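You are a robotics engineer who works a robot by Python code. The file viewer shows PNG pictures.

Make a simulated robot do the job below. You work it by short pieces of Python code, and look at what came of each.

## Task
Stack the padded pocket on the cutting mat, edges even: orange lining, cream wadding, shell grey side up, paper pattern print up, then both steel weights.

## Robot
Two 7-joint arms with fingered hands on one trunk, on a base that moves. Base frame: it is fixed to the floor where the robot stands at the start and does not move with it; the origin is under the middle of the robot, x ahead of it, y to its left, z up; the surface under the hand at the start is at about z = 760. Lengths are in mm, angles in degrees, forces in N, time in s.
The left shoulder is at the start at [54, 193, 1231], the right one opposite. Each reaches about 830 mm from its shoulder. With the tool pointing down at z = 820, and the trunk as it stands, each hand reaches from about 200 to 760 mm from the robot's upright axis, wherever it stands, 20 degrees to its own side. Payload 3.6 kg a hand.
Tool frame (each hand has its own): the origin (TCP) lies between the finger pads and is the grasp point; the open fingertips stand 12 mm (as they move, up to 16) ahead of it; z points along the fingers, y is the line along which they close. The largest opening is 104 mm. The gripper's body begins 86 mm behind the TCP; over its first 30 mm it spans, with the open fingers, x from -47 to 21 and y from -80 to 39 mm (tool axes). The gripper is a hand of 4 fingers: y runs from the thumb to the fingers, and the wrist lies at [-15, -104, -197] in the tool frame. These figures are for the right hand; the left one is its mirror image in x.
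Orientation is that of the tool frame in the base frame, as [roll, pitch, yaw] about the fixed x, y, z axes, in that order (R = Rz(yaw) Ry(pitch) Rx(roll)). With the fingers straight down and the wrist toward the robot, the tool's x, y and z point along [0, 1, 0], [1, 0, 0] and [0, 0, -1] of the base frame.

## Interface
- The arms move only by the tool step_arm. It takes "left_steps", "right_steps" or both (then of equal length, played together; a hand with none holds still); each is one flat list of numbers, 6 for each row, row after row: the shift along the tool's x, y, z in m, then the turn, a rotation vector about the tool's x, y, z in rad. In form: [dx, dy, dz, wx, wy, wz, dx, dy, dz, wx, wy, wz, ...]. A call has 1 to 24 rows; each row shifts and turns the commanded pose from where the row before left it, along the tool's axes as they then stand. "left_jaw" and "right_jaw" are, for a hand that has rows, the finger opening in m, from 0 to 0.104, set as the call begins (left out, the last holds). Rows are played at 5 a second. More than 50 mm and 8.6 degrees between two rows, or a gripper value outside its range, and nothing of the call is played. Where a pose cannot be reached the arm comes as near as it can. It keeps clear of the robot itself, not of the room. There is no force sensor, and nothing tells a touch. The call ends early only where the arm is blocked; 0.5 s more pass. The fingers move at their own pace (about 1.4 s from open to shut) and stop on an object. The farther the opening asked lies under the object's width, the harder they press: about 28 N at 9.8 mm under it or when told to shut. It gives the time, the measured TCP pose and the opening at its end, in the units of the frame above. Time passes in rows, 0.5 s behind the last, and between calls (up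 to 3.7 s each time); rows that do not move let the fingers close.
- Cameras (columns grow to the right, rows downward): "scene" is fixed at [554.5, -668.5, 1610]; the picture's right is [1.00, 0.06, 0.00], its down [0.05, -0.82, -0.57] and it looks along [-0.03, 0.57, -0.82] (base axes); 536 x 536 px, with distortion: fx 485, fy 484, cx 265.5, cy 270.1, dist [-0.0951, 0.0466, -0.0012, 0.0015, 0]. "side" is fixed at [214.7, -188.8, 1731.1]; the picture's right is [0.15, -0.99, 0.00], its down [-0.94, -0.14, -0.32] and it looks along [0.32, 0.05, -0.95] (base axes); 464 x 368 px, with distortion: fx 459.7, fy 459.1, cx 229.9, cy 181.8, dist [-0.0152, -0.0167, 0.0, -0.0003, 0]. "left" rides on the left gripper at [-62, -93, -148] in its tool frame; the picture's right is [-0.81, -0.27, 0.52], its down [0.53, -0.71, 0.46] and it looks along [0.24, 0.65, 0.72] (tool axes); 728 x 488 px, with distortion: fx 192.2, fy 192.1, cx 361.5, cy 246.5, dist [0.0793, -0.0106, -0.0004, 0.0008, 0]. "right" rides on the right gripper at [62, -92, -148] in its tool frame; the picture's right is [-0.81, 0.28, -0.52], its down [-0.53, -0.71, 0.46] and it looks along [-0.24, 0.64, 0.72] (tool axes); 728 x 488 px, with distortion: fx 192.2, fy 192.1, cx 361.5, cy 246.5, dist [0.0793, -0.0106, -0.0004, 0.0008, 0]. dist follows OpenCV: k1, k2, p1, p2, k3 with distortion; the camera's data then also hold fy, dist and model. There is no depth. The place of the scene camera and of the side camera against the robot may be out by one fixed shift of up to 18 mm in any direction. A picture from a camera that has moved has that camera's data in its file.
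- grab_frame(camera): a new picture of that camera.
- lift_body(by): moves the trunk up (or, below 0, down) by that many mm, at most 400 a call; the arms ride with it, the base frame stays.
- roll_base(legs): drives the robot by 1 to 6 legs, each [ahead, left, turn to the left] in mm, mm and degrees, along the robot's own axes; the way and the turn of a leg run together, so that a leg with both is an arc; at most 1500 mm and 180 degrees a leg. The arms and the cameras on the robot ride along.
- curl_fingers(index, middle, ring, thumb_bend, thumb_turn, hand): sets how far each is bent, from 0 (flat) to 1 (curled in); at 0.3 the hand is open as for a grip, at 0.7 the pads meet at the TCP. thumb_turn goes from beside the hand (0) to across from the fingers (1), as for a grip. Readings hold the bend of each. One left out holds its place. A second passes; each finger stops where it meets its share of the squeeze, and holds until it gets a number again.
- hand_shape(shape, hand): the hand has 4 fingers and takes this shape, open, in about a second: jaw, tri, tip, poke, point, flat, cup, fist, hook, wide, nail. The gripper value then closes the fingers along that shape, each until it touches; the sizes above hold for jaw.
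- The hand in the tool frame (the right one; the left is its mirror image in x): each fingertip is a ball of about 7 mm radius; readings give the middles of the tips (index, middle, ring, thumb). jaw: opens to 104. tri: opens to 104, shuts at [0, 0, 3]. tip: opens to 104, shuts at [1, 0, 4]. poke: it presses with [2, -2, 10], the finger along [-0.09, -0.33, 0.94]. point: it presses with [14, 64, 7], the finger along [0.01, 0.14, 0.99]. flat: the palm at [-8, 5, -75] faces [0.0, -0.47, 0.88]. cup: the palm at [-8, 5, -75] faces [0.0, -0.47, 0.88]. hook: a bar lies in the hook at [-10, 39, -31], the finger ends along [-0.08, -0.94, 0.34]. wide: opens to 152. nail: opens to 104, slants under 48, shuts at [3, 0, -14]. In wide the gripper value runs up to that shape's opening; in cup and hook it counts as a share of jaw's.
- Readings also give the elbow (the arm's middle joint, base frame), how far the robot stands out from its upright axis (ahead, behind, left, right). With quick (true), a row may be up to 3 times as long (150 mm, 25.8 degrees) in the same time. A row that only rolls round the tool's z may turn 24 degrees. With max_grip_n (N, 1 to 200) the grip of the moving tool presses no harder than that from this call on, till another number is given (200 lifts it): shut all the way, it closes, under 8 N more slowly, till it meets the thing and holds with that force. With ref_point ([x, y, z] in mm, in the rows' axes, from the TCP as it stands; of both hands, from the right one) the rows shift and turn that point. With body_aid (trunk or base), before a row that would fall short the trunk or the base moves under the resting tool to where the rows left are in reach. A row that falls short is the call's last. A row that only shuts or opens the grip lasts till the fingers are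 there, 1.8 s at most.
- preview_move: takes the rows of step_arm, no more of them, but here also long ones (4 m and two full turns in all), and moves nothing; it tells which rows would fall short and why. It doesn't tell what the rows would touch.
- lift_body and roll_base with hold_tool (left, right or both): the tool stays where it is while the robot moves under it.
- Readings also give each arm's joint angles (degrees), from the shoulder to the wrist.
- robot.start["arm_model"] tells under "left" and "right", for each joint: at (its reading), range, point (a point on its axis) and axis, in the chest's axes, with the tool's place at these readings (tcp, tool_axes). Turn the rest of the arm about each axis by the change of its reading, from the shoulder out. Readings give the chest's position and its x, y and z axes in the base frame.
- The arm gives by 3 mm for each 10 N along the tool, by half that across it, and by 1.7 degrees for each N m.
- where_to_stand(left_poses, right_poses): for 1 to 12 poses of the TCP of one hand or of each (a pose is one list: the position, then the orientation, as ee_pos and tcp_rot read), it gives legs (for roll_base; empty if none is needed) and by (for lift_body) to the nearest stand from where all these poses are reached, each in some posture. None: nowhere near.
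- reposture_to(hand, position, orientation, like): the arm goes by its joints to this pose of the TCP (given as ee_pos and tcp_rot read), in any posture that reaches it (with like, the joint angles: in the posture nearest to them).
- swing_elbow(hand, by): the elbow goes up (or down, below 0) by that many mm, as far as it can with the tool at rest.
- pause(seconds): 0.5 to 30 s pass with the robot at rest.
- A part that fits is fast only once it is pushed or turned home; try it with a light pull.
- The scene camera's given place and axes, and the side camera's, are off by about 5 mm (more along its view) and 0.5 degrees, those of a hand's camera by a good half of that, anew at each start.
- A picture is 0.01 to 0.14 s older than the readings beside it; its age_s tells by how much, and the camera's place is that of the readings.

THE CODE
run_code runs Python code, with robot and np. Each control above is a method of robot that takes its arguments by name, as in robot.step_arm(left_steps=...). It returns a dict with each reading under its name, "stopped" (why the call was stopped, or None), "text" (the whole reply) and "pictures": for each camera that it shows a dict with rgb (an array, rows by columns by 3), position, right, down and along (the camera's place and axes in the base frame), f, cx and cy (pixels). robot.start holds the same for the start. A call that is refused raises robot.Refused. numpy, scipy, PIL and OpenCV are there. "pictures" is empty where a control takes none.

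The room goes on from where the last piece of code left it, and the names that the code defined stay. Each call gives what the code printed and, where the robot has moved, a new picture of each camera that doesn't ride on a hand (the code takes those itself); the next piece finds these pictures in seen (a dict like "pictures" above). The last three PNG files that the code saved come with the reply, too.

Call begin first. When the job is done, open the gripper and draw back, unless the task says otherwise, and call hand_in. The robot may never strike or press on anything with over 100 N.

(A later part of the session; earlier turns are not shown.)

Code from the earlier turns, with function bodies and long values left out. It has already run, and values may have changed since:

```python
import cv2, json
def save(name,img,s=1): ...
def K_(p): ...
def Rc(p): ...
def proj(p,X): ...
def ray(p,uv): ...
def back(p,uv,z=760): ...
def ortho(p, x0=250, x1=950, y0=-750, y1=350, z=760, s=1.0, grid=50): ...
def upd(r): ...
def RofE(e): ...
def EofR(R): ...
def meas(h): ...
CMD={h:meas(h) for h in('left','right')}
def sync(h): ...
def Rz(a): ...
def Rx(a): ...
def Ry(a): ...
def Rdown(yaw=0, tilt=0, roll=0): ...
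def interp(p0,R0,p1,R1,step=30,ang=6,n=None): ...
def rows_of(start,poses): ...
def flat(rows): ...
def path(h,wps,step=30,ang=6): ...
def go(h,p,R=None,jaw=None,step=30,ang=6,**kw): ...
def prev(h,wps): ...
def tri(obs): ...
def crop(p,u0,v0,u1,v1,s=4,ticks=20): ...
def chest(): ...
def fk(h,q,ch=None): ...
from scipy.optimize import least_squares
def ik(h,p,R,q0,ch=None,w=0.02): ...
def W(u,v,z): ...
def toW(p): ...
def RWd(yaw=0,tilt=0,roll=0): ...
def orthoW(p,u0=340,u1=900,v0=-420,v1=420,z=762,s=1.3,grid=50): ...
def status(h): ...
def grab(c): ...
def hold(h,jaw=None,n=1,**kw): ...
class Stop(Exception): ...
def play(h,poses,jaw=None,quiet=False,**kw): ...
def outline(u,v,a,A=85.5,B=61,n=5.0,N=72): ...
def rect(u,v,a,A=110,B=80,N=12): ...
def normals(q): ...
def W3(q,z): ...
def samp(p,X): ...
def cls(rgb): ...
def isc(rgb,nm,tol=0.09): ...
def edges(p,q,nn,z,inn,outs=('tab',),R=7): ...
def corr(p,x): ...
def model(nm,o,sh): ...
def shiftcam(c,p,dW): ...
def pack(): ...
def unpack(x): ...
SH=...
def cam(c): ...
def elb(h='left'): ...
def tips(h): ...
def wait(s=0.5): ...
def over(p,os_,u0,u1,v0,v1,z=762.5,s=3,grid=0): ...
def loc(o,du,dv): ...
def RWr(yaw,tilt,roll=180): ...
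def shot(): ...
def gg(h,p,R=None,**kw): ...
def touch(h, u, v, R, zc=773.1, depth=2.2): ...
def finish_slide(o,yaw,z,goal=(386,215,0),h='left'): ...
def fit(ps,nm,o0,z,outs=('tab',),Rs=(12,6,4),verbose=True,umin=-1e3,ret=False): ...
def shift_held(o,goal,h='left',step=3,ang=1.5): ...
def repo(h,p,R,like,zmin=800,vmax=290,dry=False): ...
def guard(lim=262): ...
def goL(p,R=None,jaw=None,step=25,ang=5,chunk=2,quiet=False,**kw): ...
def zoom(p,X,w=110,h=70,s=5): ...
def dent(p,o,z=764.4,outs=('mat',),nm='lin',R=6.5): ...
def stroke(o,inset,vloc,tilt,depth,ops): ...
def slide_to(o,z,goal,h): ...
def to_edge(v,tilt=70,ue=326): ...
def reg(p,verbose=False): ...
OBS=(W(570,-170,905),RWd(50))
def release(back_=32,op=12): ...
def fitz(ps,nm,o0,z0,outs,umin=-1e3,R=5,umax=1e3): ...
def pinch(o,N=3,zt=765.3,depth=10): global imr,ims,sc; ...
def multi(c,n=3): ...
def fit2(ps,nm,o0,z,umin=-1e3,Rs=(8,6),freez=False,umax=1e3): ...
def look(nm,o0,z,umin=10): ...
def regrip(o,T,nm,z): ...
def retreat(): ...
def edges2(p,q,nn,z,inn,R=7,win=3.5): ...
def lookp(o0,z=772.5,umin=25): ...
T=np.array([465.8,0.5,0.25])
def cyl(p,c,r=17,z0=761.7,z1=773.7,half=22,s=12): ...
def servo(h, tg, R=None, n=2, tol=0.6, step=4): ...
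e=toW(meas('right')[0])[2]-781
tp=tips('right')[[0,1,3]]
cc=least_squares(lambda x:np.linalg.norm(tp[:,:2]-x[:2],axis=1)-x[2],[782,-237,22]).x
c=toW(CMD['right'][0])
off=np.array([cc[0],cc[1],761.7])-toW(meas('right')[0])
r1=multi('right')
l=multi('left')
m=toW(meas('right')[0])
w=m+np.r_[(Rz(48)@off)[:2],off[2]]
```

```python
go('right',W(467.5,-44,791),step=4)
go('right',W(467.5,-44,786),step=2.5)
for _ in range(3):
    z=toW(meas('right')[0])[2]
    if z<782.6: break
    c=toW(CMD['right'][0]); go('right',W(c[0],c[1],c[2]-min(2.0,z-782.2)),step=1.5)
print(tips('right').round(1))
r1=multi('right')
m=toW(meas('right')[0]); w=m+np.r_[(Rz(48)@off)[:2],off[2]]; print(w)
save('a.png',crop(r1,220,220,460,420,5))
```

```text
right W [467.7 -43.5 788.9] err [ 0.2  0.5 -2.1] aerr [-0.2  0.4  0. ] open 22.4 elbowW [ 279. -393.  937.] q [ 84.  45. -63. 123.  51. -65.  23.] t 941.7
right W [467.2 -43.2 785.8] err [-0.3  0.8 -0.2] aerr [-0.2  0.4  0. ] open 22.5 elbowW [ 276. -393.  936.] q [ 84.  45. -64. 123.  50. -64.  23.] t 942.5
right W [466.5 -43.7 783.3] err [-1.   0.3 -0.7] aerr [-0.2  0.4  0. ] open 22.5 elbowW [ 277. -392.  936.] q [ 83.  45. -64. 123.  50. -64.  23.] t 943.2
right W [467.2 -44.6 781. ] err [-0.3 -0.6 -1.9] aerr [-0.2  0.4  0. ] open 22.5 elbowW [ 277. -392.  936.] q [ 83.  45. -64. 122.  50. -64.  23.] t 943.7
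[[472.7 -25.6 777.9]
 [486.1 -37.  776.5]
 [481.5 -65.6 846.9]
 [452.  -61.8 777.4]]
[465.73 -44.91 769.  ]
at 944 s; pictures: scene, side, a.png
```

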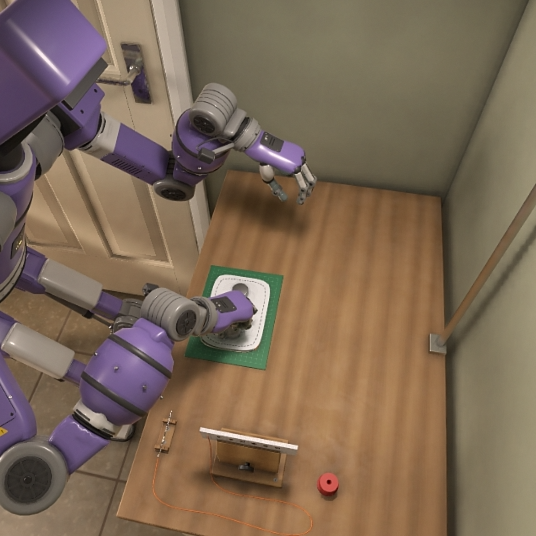

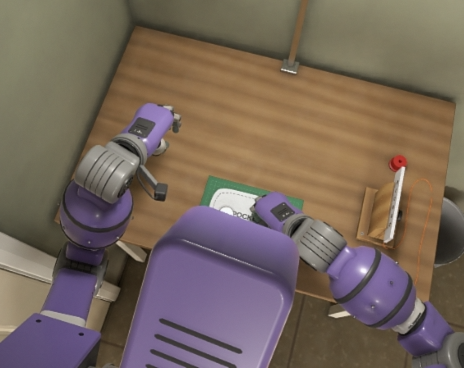

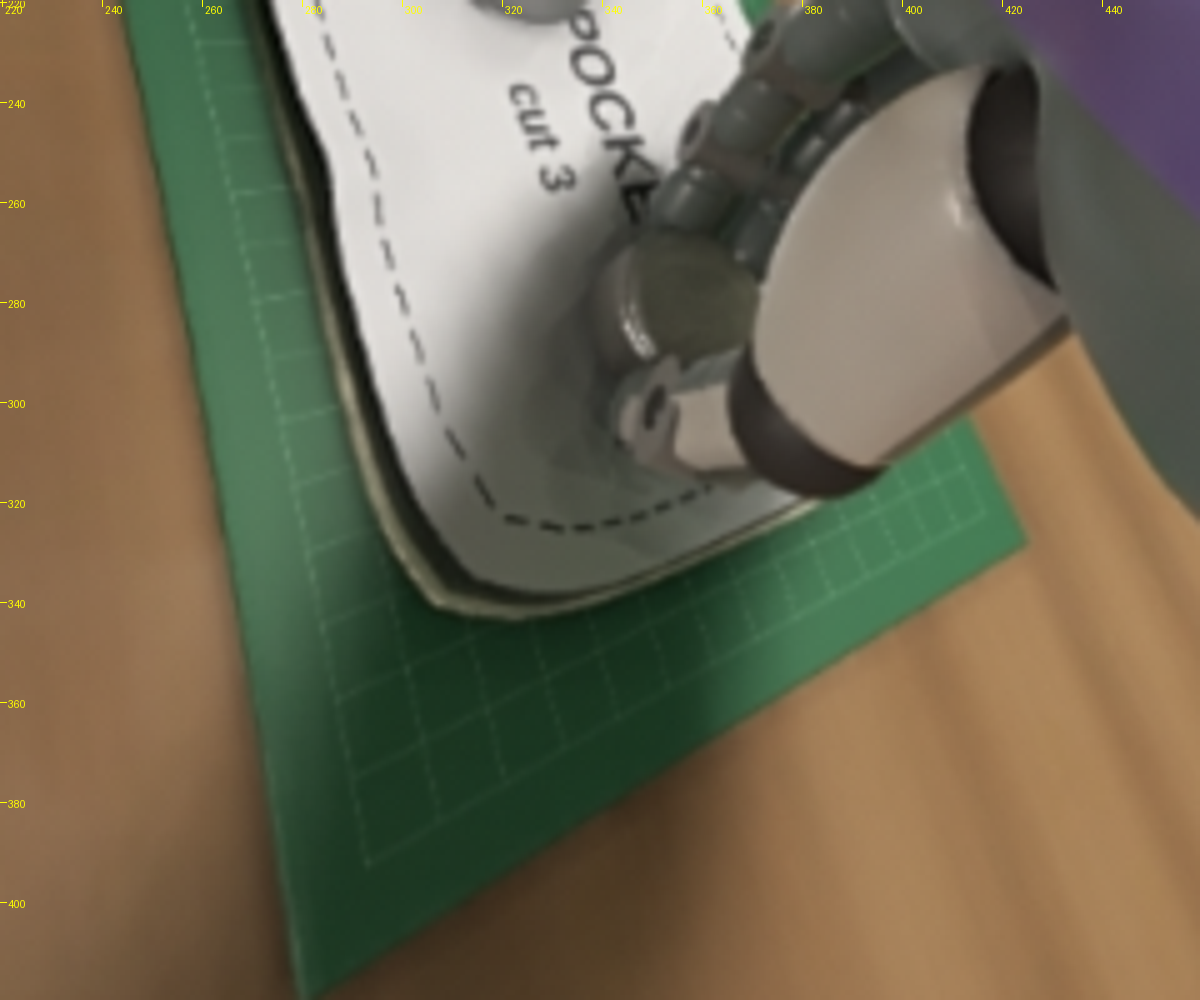

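```python
c=toW(CMD['right'][0])
go('right',W(c[0],c[1],c[2]+1.2),jaw=40,step=1.5); hold('right',40,3); print(tips('right').round(1))
go('right',W(c[0],c[1],800),step=5); go('right',W(c[0],c[1],845),step=15)
go('right',W(560,-130,905),RWd(50,0),step=25)
r1=multi('right'); l=multi('left')
save('a.png',r1['rgb'],1.5); save('b.png',l['rgb'],1.5)
save('c.png',np.hstack([over(reg(x,True),[T],380,550,-115,115,z=771,s=3) for x in (multi('scene'),r1)]))
```

```text
right W [467.4 -44.5 784.3] err [-0.1 -0.5  0.2] aerr [-0.2  0.4  0. ] open 24.8 elbowW [ 277. -392.  936.] q [ 83.  45. -64. 123.  50. -64.  23.] t 944.4
[[478.7 -16.9 780.9]
 [493.2 -27.9 780.9]
 [480.4 -66.  839.5]
 [449.5 -63.1 780. ]]
right W [467.8 -42.6 799.1] err [ 0.3  1.4 -0.9] aerr [-0.2  0.4  0. ] open 40.2 elbowW [ 281. -394.  939.] q [ 85.  45. -63. 124.  52. -66.  23.] t 946.6
right W [467.5 -43.  845. ] err [0. 1. 0.] aerr [-0.2  0.4  0. ] open 40.2 elbowW [ 293. -391.  958.] q [ 90.  44. -60. 126.  57. -72.  25.] t 947.6
right W [ 559.9 -129.1  904. ] err [-0.1  0.9 -1. ] aerr [-0.   0.  -0.1] open 40.2 elbowW [ 304. -402. 1005.] q [101.  47. -54. 103.  79. -74.  -1.] t 949.3
reg [ 0.84 -0.88  0.1   0.05  0.07  0.14] sides [ 9 23  9  5] rms 0.18
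reg [-0.05  0.48  0.54 -0.04 -0.05  0.06] sides [24  9 20 24] rms 0.13
at 949 s; pictures: scene, side, a.png, b.png, c.png
```

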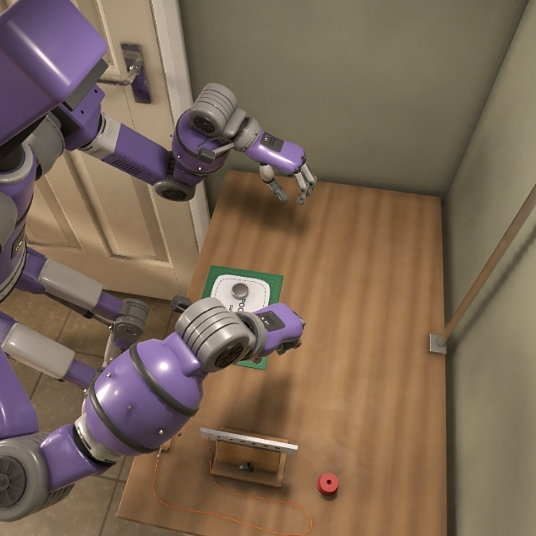

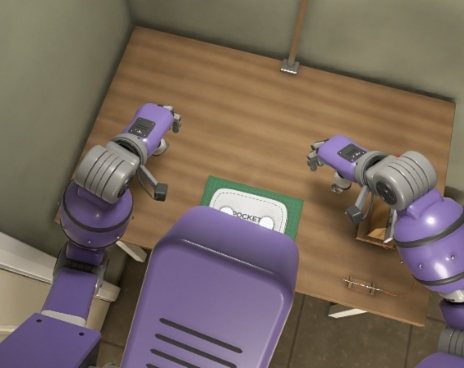

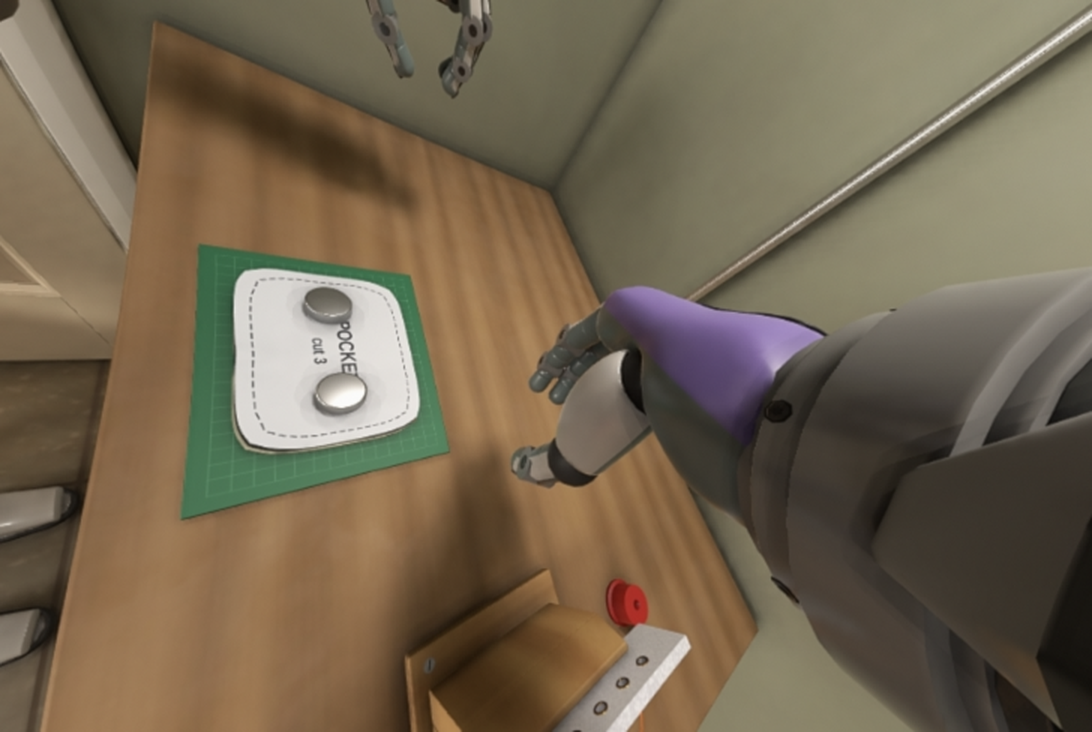

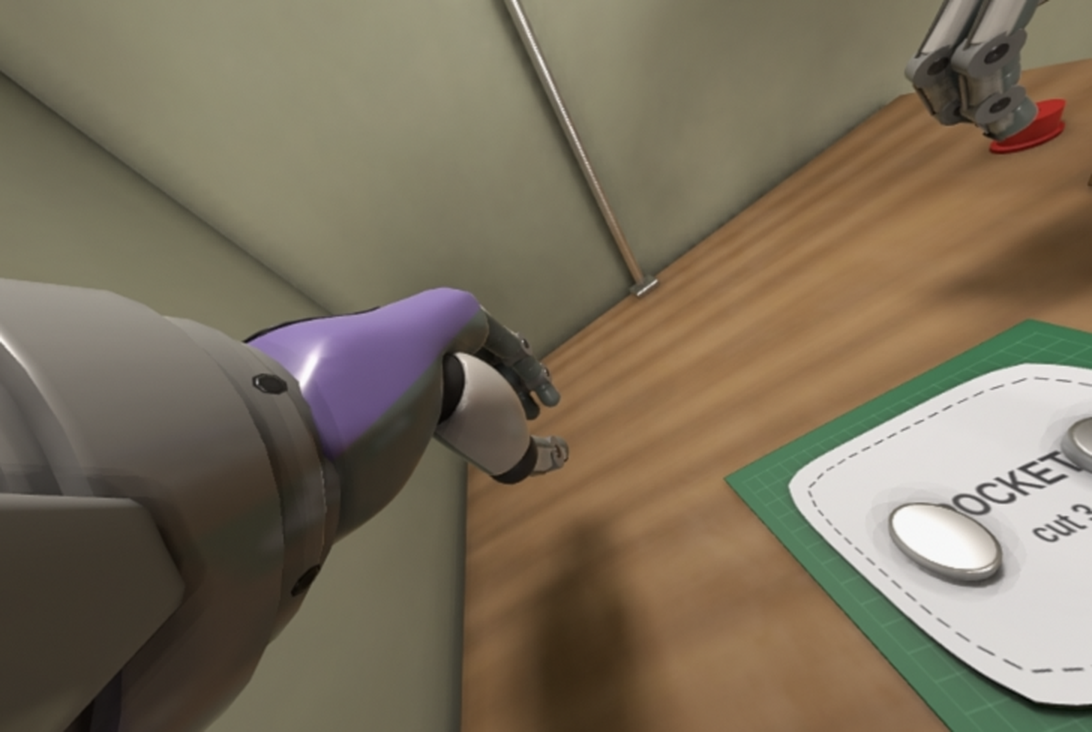

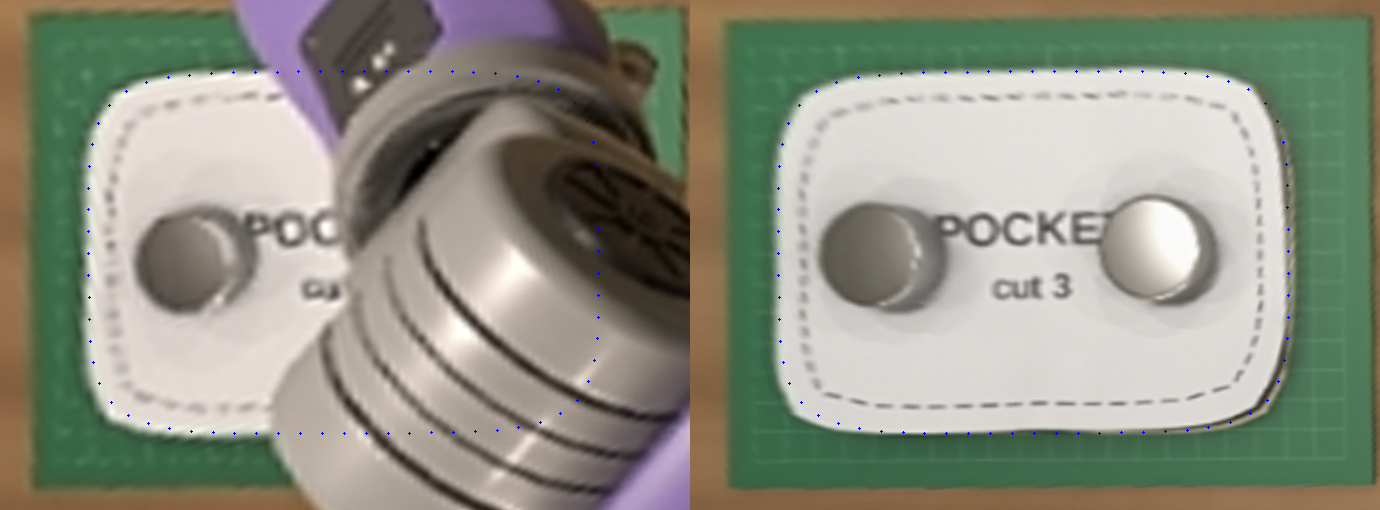

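```python
go('left',W(545,135,930),RWd(0,15),step=20)
go('right',W(590,-170,950),RWd(45,0),step=25)
guard(250)
for i in range(3):
    r=upd(robot.lift_body(by=50,hold_tool='both'))
    if r['stopped']: print(r['text']); break
    status('left'); status('right'); guard(250)
sync('left'); sync('right')
```

```text
left W [546.3 134.6 929.5] err [ 1.3 -0.4 -0.5] aerr [ 0.1 -0.  -0. ] open 21.3 elbowW [285. 248. 845.] q [  69.   12.  -16.  129.    6. -109.   21.] t 950.2
right W [ 590.3 -170.   950.7] err [ 0.3 -0.   0.7] aerr [ 0.1 -0.  -0. ] open 40.2 elbowW [ 311. -405. 1026.] q [106.  47. -52.  94.  82. -79.  -4.] t 951.2
left W [545.7 134.8 928.2] err [ 0.7 -0.2 -1.8] aerr [ 0.1 -0.  -0.1] open 21.3 elbowW [243. 255. 866.] q [  59.   14.  -18.  127.    5. -100.   23.] t 952.7
right W [ 590.5 -170.2  950.2] err [ 0.5 -0.2  0.2] aerr [-0.  0. -0.] open 40.2 elbowW [ 297. -406. 1057.] q [ 99.  47. -54.  94.  80. -73.  -6.] t 952.7
left W [545.8 134.9 928.5] err [ 0.8 -0.1 -1.5] aerr [ 0.1  0.1 -0.1] open 21.3 elbowW [198. 236. 896.] q [ 47.   9. -15. 123.  -0. -90.  17.] t 955.0
right W [ 590.2 -169.7  949.6] err [ 0.2  0.3 -0.4] aerr [-0.  0. -0.] open 40.2 elbowW [ 282. -401. 1089.] q [ 92.  47. -58.  91.  78. -66.  -9.] t 955.0
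left W [545.6 134.4 928.2] err [ 0.6 -0.6 -1.8] aerr [ 0.1  0.1 -0.1] open 21.3 elbowW [166. 240. 942.] q [ 38.  10. -16. 116.  -2. -78.  19.] t 956.5
right W [ 590. -170.  949.] err [ 0.  0. -1.] aerr [-0.  0. -0.] open 40.2 elbowW [ 274. -389. 1129.] q [ 83.  44. -61.  84.  77. -59. -13.] t 956.5
at 957 s; pictures: scene, side
```

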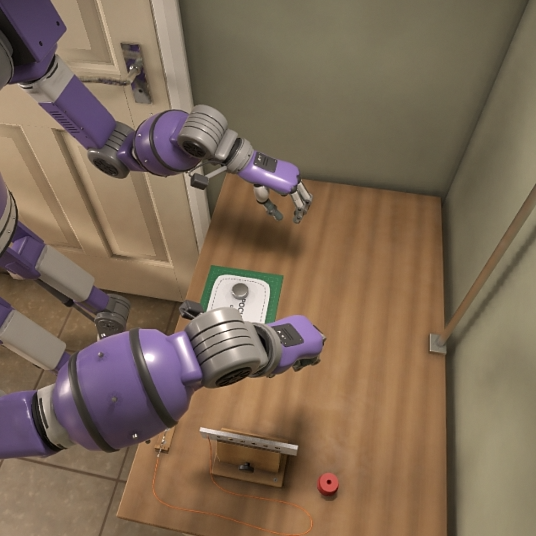

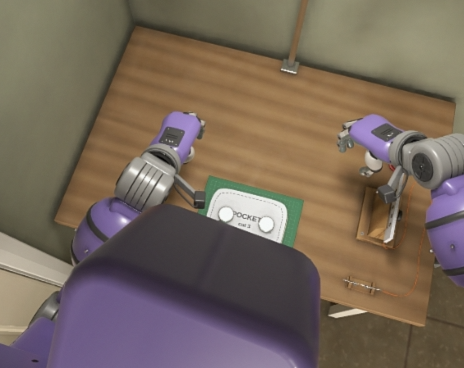

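```python
go('right',W(500,-110,920),RWd(35,10),step=25)
go('right',W(420,-110,850),RWd(30,18),step=20)
r1=multi('right')
goL(W(520,185,870),RWd(-8,15))
l=multi('left')
def zoomstack(p,s):
    P_=np.array([W(u,v,z) for u in(395,537) for v in(-98,98) for z in (762,785)]); uv=proj(p,P_)
    a=np.maximum(uv.min(0).astype(int),0); b=np.minimum(uv.max(0).astype(int),[728,488])
    return crop(p,a[0],a[1],b[0],b[1],s,0)
save('a.png',zoomstack(r1,6)); save('b.png',zoomstack(l,4))
```

```text
right W [ 499.  -108.4  921. ] err [-1.   1.6  1. ] aerr [ 0.1 -0.  -0.2] open 40.2 elbowW [ 212. -424. 1088.] q [ 66.  52. -59. 116.  43. -51.  27.] t 958.1
right W [ 419.9 -110.7  851.2] err [-0.1 -0.7  1.2] aerr [ 0.1 -0.  -0. ] open 39.4 elbowW [ 127. -441. 1052.] q [ 38.  56. -55. 126.   6. -40.  49.] t 959.7
left W [517.2 185.  870.7] err [-2.8  0.   0.7] aerr [-0.1  0.1  0.1] open 21.3 elbowW [107. 282. 938.] q [ 26.  17.  -7. 114.  13. -64.   7.] t 962.2
at 962 s; pictures: scene, side, a.png
```

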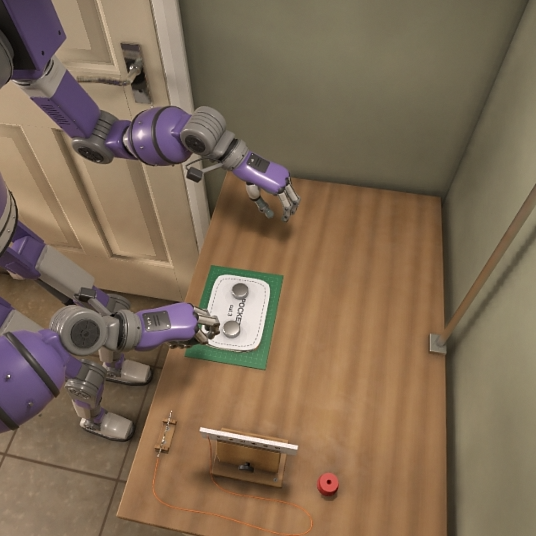

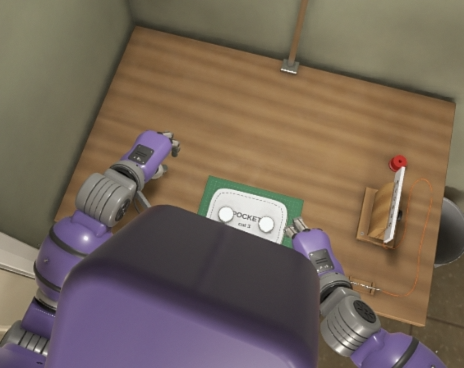

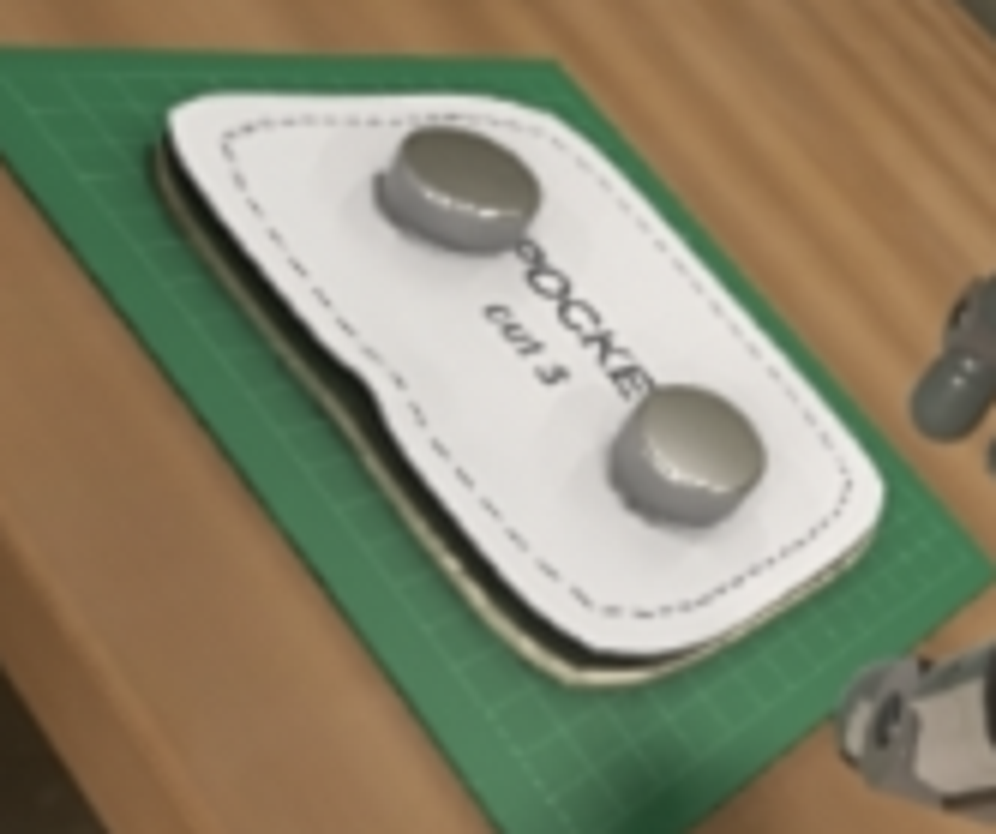

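```python
goL(W(530,140,900),RWd(0,15))
PAP=(466.2,1.4,1.0)
def edgeh(p,pose=PAP,sel=lambda u,v:u<425):
    out=[]
    for u,v in outline(*pose,*SH[:3]):
        if not sel(u,v): continue
        zs=np.arange(762,790,0.25); uv=proj(p,np.array([W(u,v,z) for z in zs])).astype(np.float32)
        g=cv2.remap(p['rgb'],uv[:,0][None],uv[:,1][None],cv2.INTER_LINEAR)[0].astype(float)[:,2]
        top=g[-8:].mean(); i=np.where(g<0.55*top)[0]
        out.append((round(v),round(float(zs[i[-1]]),1) if len(i) else None))
    return out
rr=reg(r1,True); print(toW(rr['position'])); print(edgeh(rr))
l=multi('left'); lr=reg(l,True); print(toW(lr['position'])); print(edgeh(lr))
save('b.png',l['rgb'],1.5)
```

```text
left W [528.7 139.8 900.1] err [-1.3 -0.2  0.1] aerr [-0.   0.2  0.1] open 21.3 elbowW [134. 241. 934.] q [ 32.  10. -15. 116.  -3. -74.  18.] t 964.5
reg [ 1.11 -0.49  1.98  0.18  0.02  0.09] sides [ 0 22 22 15] rms 0.09
[ 270.88 -124.78  967.22]
[(82, None), (78, None), (72, 766.2), (66, 776.2), (59, 778.0), (51, 778.5), (44, 778.2), (37, 778.2), (30, 778.5), (22, 778.2), (15, 778.5), (8, 778.8), (0, 780.2), (-7, 781.5), (-14, 779.0), (-22, 777.5), (-29, 777.2), (-36, 777.2), (-43, 777.0), (-51, 776.8), (-58, 776.2), (-65, 776.2), (-72, 775.8), (-77, 776.2), (-81, 776.5)]
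reg [ 0.42  0.37 -0.27  0.07  0.01  0.03] sides [21 21  0  0] rms 0.06
[ 402.42   79.69 1023.68]
[(82, 766.0), (78, 771.0), (72, 766.8), (66, 774.2), (59, 777.5), (51, 776.0), (44, None), (37, None), (30, None), (22, None), (15, None), (8, None), (0, None), (-7, None), (-14, None), (-22, None), (-29, None), (-36, None), (-43, None), (-51, None), (-58, None), (-65, None), (-72, None), (-77, None), (-81, None)]
at 964 s; pictures: scene, side, b.png
```

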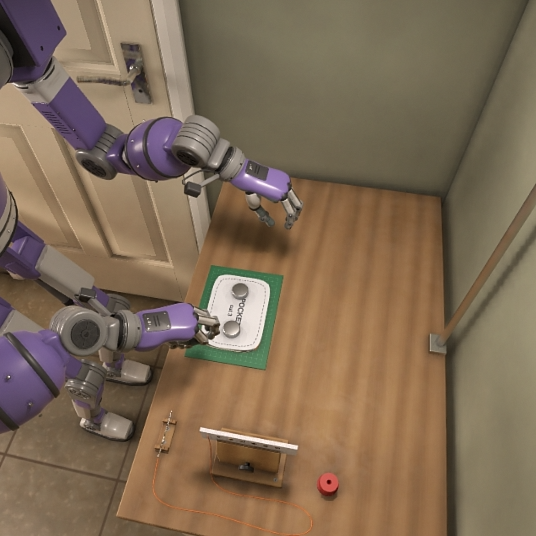

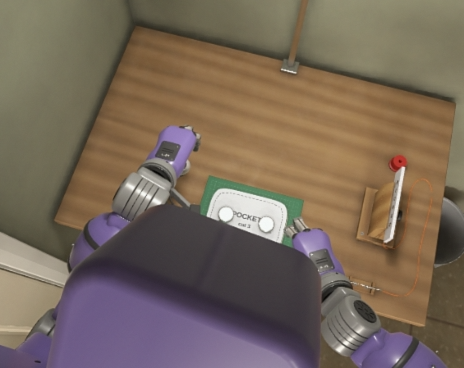

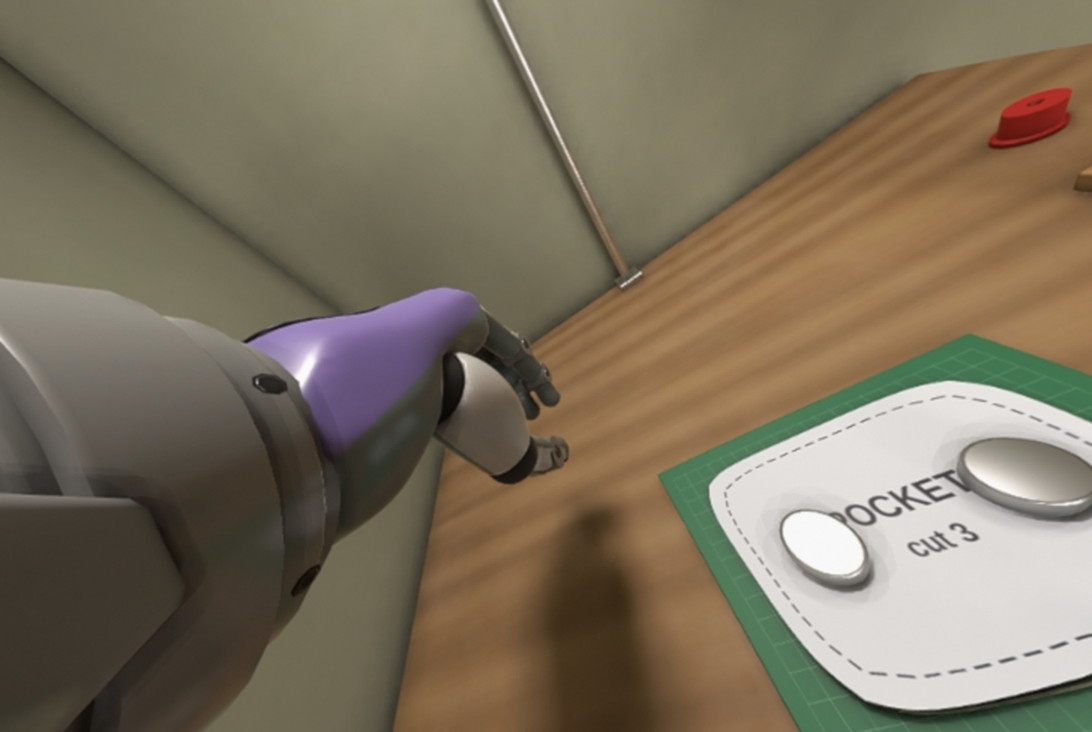

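```python
goL(W(545,180,920),RWd(-5,15))
go('right',W(440,-60,860),RWd(35,8),jaw=46,step=20)
go('right',W(466,45,830),RWd(40,2),step=20)
go('right',W(466,46,800),step=8)
r1=reg(multi('right'),True); l=reg(multi('left'),True); sd=multi('side')
save('a.png',np.vstack([np.hstack([cyl(x,c,z0=770,z1=782,half=40,s=6) for x in (r1,l)]) for c in [(465,46.5),(466.5,-43)]]))
```

```text
left W [545.7 180.1 921.4] err [0.7 0.1 1.4] aerr [0.1 0.1 0.1] open 21.3 elbowW [149. 280. 946.] q [ 35.  17. -10. 115.  11. -73.  12.] t 965.2
right W [441.9 -60.3 861.4] err [ 1.9 -0.3  1.4] aerr [-0.1 -0.1  0.1] open 45.2 elbowW [ 193. -397. 1039.] q [ 55.  46. -62. 120.  25. -55.  36.] t 966.2
right W [467.9  45.3 830. ] err [1.9 0.3 0. ] aerr [-0.1  0.1 -0.1] open 45.2 elbowW [ 257. -292. 1019.] q [ 63.  24. -68. 101.  28. -61.  30.] t 967.9
right W [466.8  46.8 800.5] err [0.8 0.8 0.5] aerr [ 0.  -0.  -0.1] open 45.2 elbowW [ 248. -288. 1006.] q [ 61.  23. -69.  97.  26. -57.  30.] t 969.1
reg [-0.1   0.02  1.38 -0.07  0.01 -0.1 ] sides [11 22  8  0] rms 0.1
reg [-0.03 -0.11  0.09  0.    0.02  0.03] sides [ 4 17  0  0] rms 0.14
at 969 s; pictures: scene, side, a.png
```

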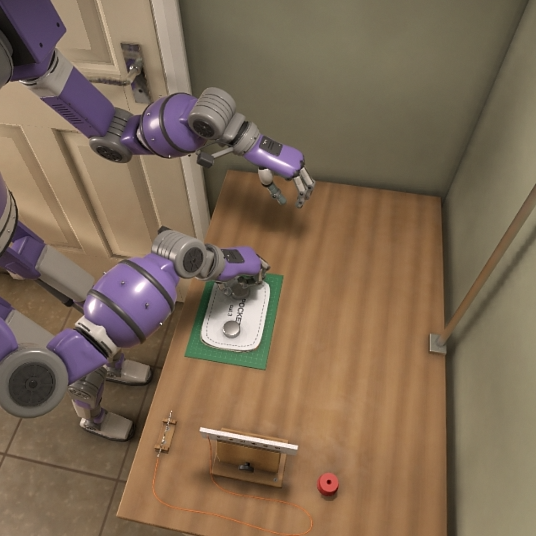

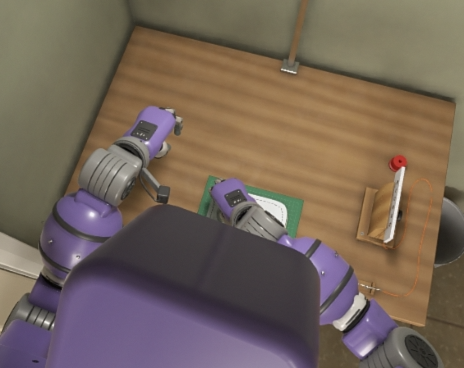

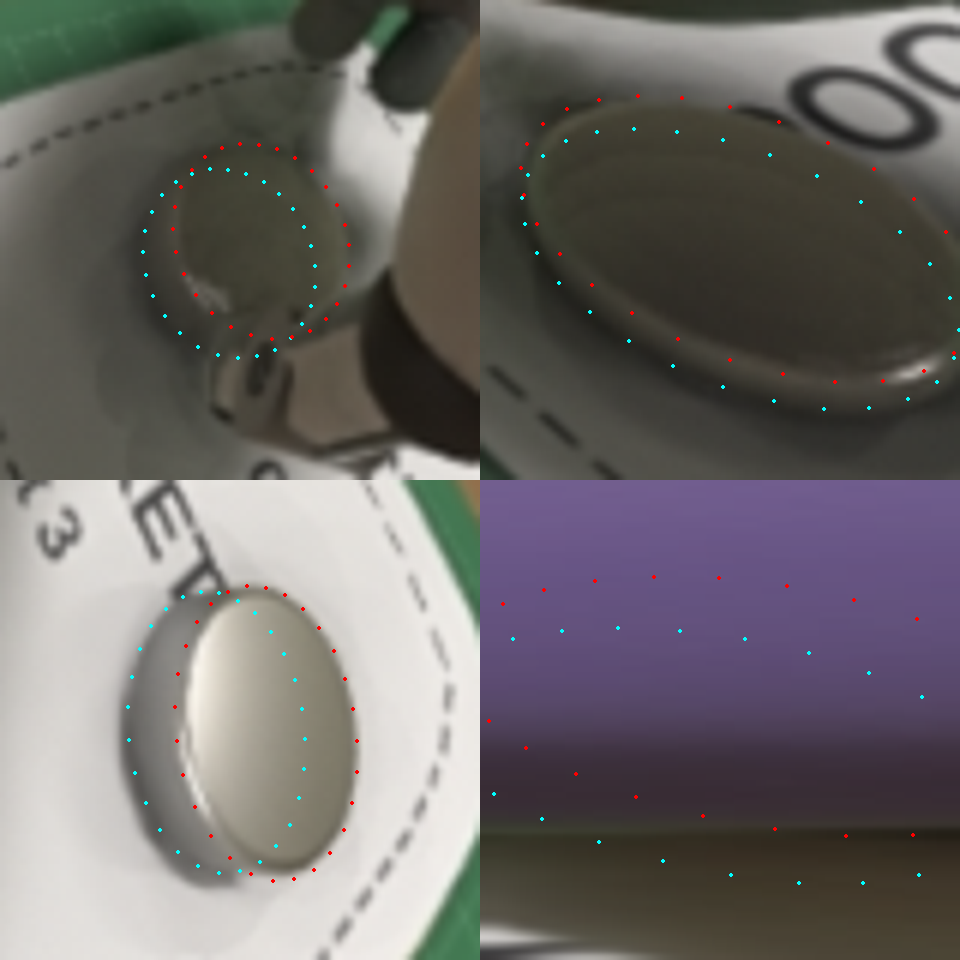

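```python
go('right',W(465.4,46.6,790),step=4)
e=toW(meas('right')[0])-np.array([465.4,46.6,790])
go('right',W(465.6,46.8,785.5),step=2.5)
for _ in range(3):
    z=toW(meas('right')[0])[2]
    if z<783.4: break
    c=toW(CMD['right'][0]); go('right',W(c[0],c[1],c[2]-min(1.5,z-782.8)),step=1.5)
print(tips('right').round(1))
hold('right',0,6,max_grip_n=8); status('right'); tp=tips('right')[[0,1,3]]; print(tp.round(1))
cc=least_squares(lambda x:np.linalg.norm(tp[:,:2]-x[:2],axis=1)-x[2],[465,46,22]).x; print(cc)
c=toW(CMD['right'][0]); off=np.array([cc[0],cc[1],769.8])-toW(meas('right')[0]); print(off)
go('right',W(c[0],c[1],c[2]+14),step=3); hold('right',None,2); status('right')
m=toW(meas('right')[0]); w=m+off
r1=multi('right'); l=multi('left')
save('a.png',np.hstack([cyl(x,w[:2],z0=w[2],z1=w[2]+12,half=50,s=6) for x in (r1,l)]))
```

```text
right W [467.6  47.7 790.5] err [2.2 1.1 0.5] aerr [ 0.  -0.  -0.1] open 45.2 elbowW [ 246. -284. 1003.] q [ 60.  22. -69.  96.  25. -55.  30.] t 970.1
right W [467.7  47.5 785.6] err [2.1 0.7 0.1] aerr [ 0.  -0.  -0.1] open 45.2 elbowW [ 246. -282. 1004.] q [ 60.  22. -70.  95.  25. -54.  29.] t 970.8
right W [467.5  47.9 783.7] err [ 1.9  1.1 -0.3] aerr [ 0.  -0.  -0.1] open 45.2 elbowW [ 246. -282. 1004.] q [ 60.  22. -70.  94.  25. -54.  29.] t 971.3
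right W [466.6  46.5 783.8] err [ 1.  -0.3  0.7] aerr [ 0.  -0.  -0.1] open 45.2 elbowW [ 246. -282. 1004.] q [ 60.  22. -70.  94.  25. -54.  29.] t 971.8
right W [467.7  45.3 782.6] err [ 2.1 -1.5  0.5] aerr [ 0.  -0.  -0.1] open 45.2 elbowW [ 244. -284. 1003.] q [ 59.  22. -70.  94.  25. -54.  29.] t 972.3
[[485.8  71.6 779.1]
 [496.5  57.6 779.1]
 [477.1  20.5 838.2]
 [443.9  25.1 778. ]]
right W [467.7  45.3 782.7] err [ 2.1 -1.5  0.6] aerr [ 0.  -0.  -0.1] open 22.7 elbowW [ 244. -284. 1003.] q [ 59.  22. -70.  94.  25. -54.  29.] t 974.6
[[475.4  63.3 779.1]
 [487.4  50.  779.4]
 [450.4  30.6 779.3]]
[467.11  43.71  21.24]
[ -0.55  -1.62 -12.9 ]
right W [466.1  48.2 796.6] err [0.5 1.4 0.5] aerr [ 0.  -0.  -0.1] open 22.2 elbowW [ 249. -289. 1010.] q [ 61.  23. -70.  96.  25. -56.  31.] t 976.1
right W [466.2  48.2 796.6] err [0.6 1.4 0.5] aerr [ 0.  -0.  -0.1] open 22.2 elbowW [ 249. -289. 1010.] q [ 61.  23. -70.  96.  25. -56.  31.] t 976.6
at 977 s; pictures: scene, side, a.png
```

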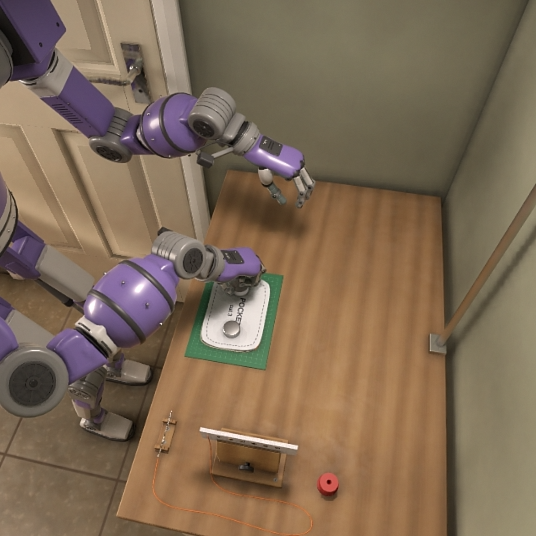

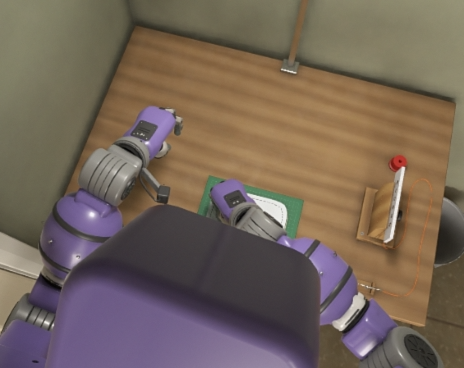

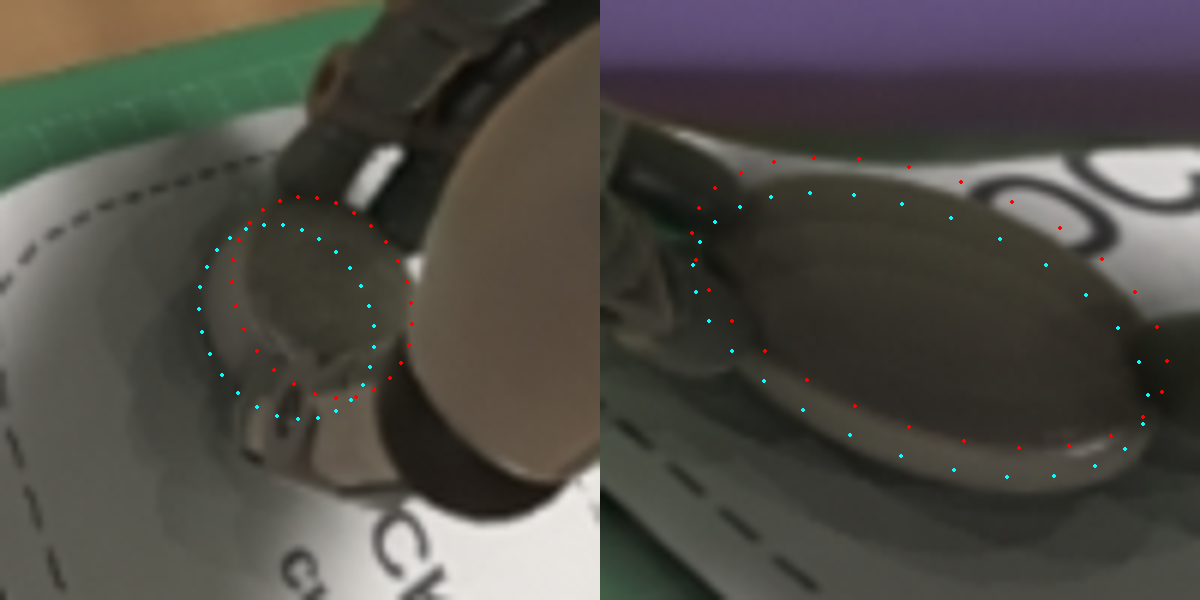

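```python
def setdown(u,v,yaw,zt):
    go('right',W(u,v,798),RWd(yaw,2),step=8,ang=4)
    go('right',W(u,v,790),step=3)
    go('right',W(u,v,786),step=2)
    for _ in range(3):
        z=toW(meas('right')[0])[2]
        if z<zt+0.5: break
        c=toW(CMD['right'][0]); go('right',W(c[0],c[1],c[2]-min(2.0,z-zt)),step=1.5)
    hold('right',40,4); print(tips('right').round(1))
    c=toW(CMD['right'][0])
    go('right',W(c[0],c[1],800),step=5,quiet=True); go('right',W(c[0],c[1],830),step=15,quiet=True)
setdown(440,42,58,782.7)
go('right',W(420,-110,850),RWd(30,18),step=20)
r1=reg(multi('right'),True); print(edgeh(r1)); save('a.png',zoomstack(r1,6))
sd=multi('side'); save('b.png',over(sd,[T],380,550,-115,115,z=771,s=3))
```

```text
right W [439.4  42.4 797.9] err [-0.6  0.4 -0.1] aerr [-0.1 -0.1 -0.3] open 22.3 elbowW [ 257. -314. 1027.] q [ 65.  28. -75.  98.  41. -48.  12.] t 978.1
right W [440.4  43.7 790.3] err [0.4 1.7 0.3] aerr [-0.1 -0.   0.2] open 22.3 elbowW [ 256. -311. 1028.] q [ 65.  28. -76.  97.  42. -47.  10.] t 978.9
right W [439.9  42.3 787. ] err [-0.1  0.3  1. ] aerr [-0.1 -0.  -0. ] open 22.3 elbowW [ 254. -312. 1023.] q [ 64.  27. -76.  96.  42. -46.  10.] t 979.6
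right W [441.1  42.2 785.4] err [1.1 0.2 1.4] aerr [-0.1  0.1  0. ] open 22.5 elbowW [ 255. -309. 1024.] q [ 64.  27. -76.  96.  42. -46.  10.] t 980.2
right W [440.3  43.9 781.7] err [ 0.3  1.9 -0.3] aerr [-0.1 -0.1  0.1] open 22.9 elbowW [ 256. -306. 1022.] q [ 64.  27. -76.  96.  42. -46.  10.] t 980.9
[[447.1  71.3 778.2]
 [461.3  62.2 778.6]
 [457.   23.7 837.8]
 [425.5  20.5 778.1]]
right W [ 420.6 -108.7  852.3] err [0.6 1.3 2.3] aerr [0.1 0.2 0. ] open 39.0 elbowW [ 125. -436. 1049.] q [ 38.  56. -54. 126.   7. -41.  48.] t 986.9
reg [ 0.91 -0.58  1.21  0.15  0.01  0.2 ] sides [ 0 17 24 12] rms 0.09
[(82, None), (78, None), (72, None), (66, None), (59, 768.8), (51, 769.2), (44, 769.2), (37, 769.2), (30, 768.8), (22, 768.5), (15, 771.2), (8, 772.0), (0, 773.8), (-7, 774.5), (-14, 773.0), (-22, 772.2), (-29, 772.0), (-36, 771.5), (-43, 771.2), (-51, 770.5), (-58, 770.5), (-65, 770.5), (-72, 771.0), (-77, 772.0), (-81, 774.0)]
at 987 s; pictures: scene, side, a.png, b.png
```

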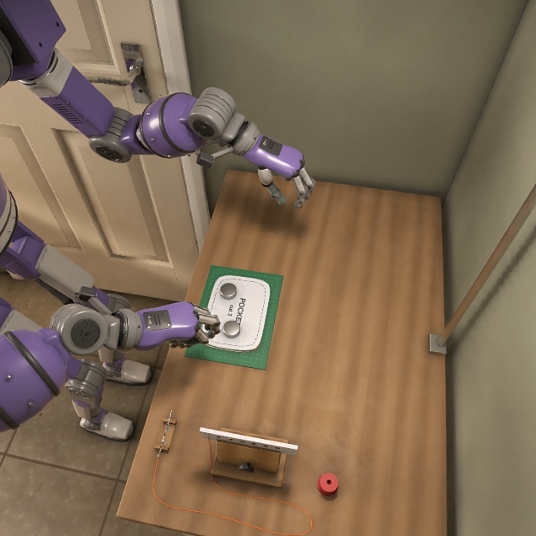

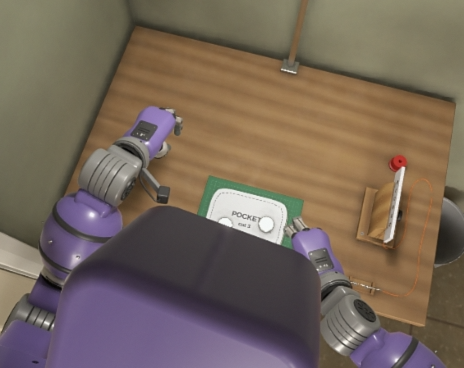

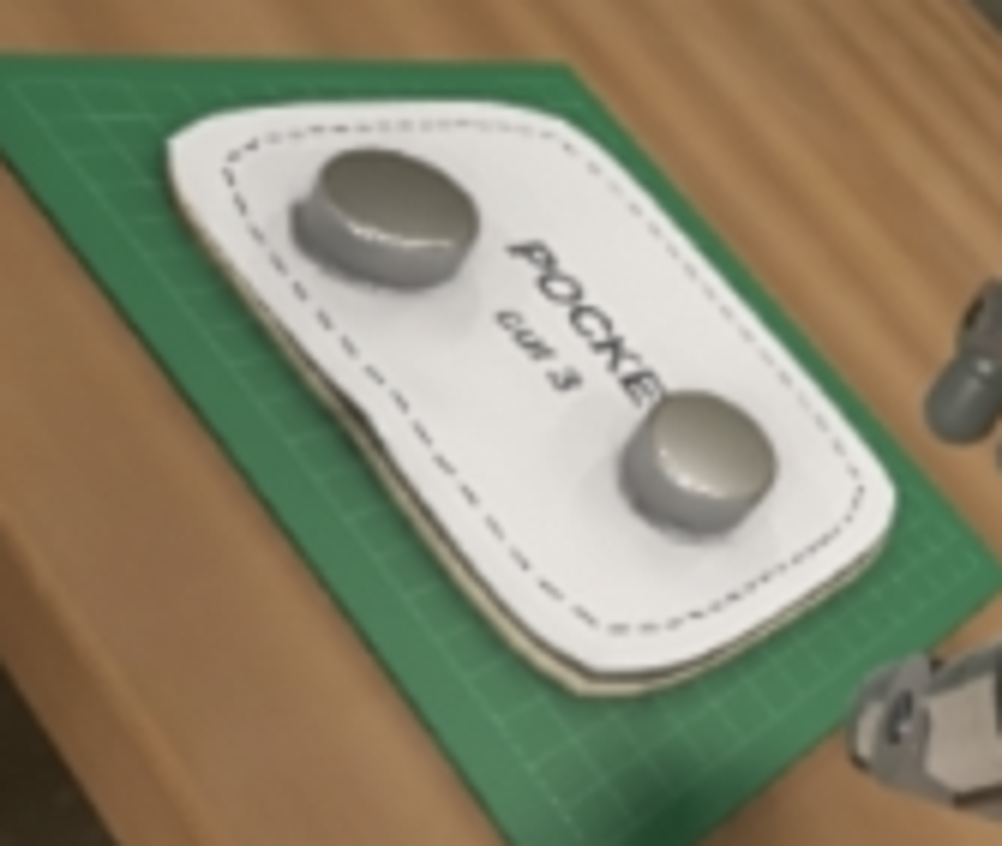

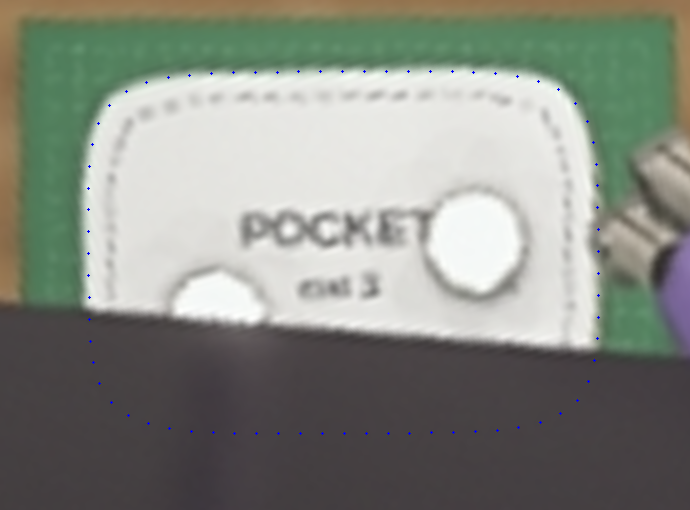

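```python
go('right',W(480,-140,920),RWd(40,8),step=25,quiet=True)
go('right',*OBS,jaw=60,step=25)
print(lookp((466.1,1.6,1.0),z=771))
goL(W(530,140,900),RWd(0,15))
l=reg(multi('left'),True); save('a.png',over(l,[T],380,550,-115,115,z=771,s=4))
r1=reg(multi('right')); save('b.png',zoomstack(r1,6))
```

```text
right W [ 571.1 -168.8  904.1] err [ 1.1  1.2 -0.9] aerr [-0.   0.3  0. ] open 58.8 elbowW [ 265. -401. 1119.] q [ 81.  46. -66.  84.  81. -54. -20.] t 989.3
pap [466.6   1.5   1.1] z 771.0 bloom 0.0 n [29] rms 0.3
pap [467.2   1.7   1.2] z 770.4 bloom -0.5 n [29, 29] rms 0.49
[466.61   1.47   1.13]
left W [529.5 139.8 900.7] err [-0.5 -0.2  0.7] aerr [-0.2  0.2 -0.1] open 21.3 elbowW [135. 241. 937.] q [ 32.  11. -15. 116.  -2. -73.  19.] t 991.2
reg [ 0.63 -0.02 -1.2   0.04 -0.04  0.06] sides [21 20  0  2] rms 0.07
at 991 s; pictures: scene, side, c.png, a.png, b.png
```

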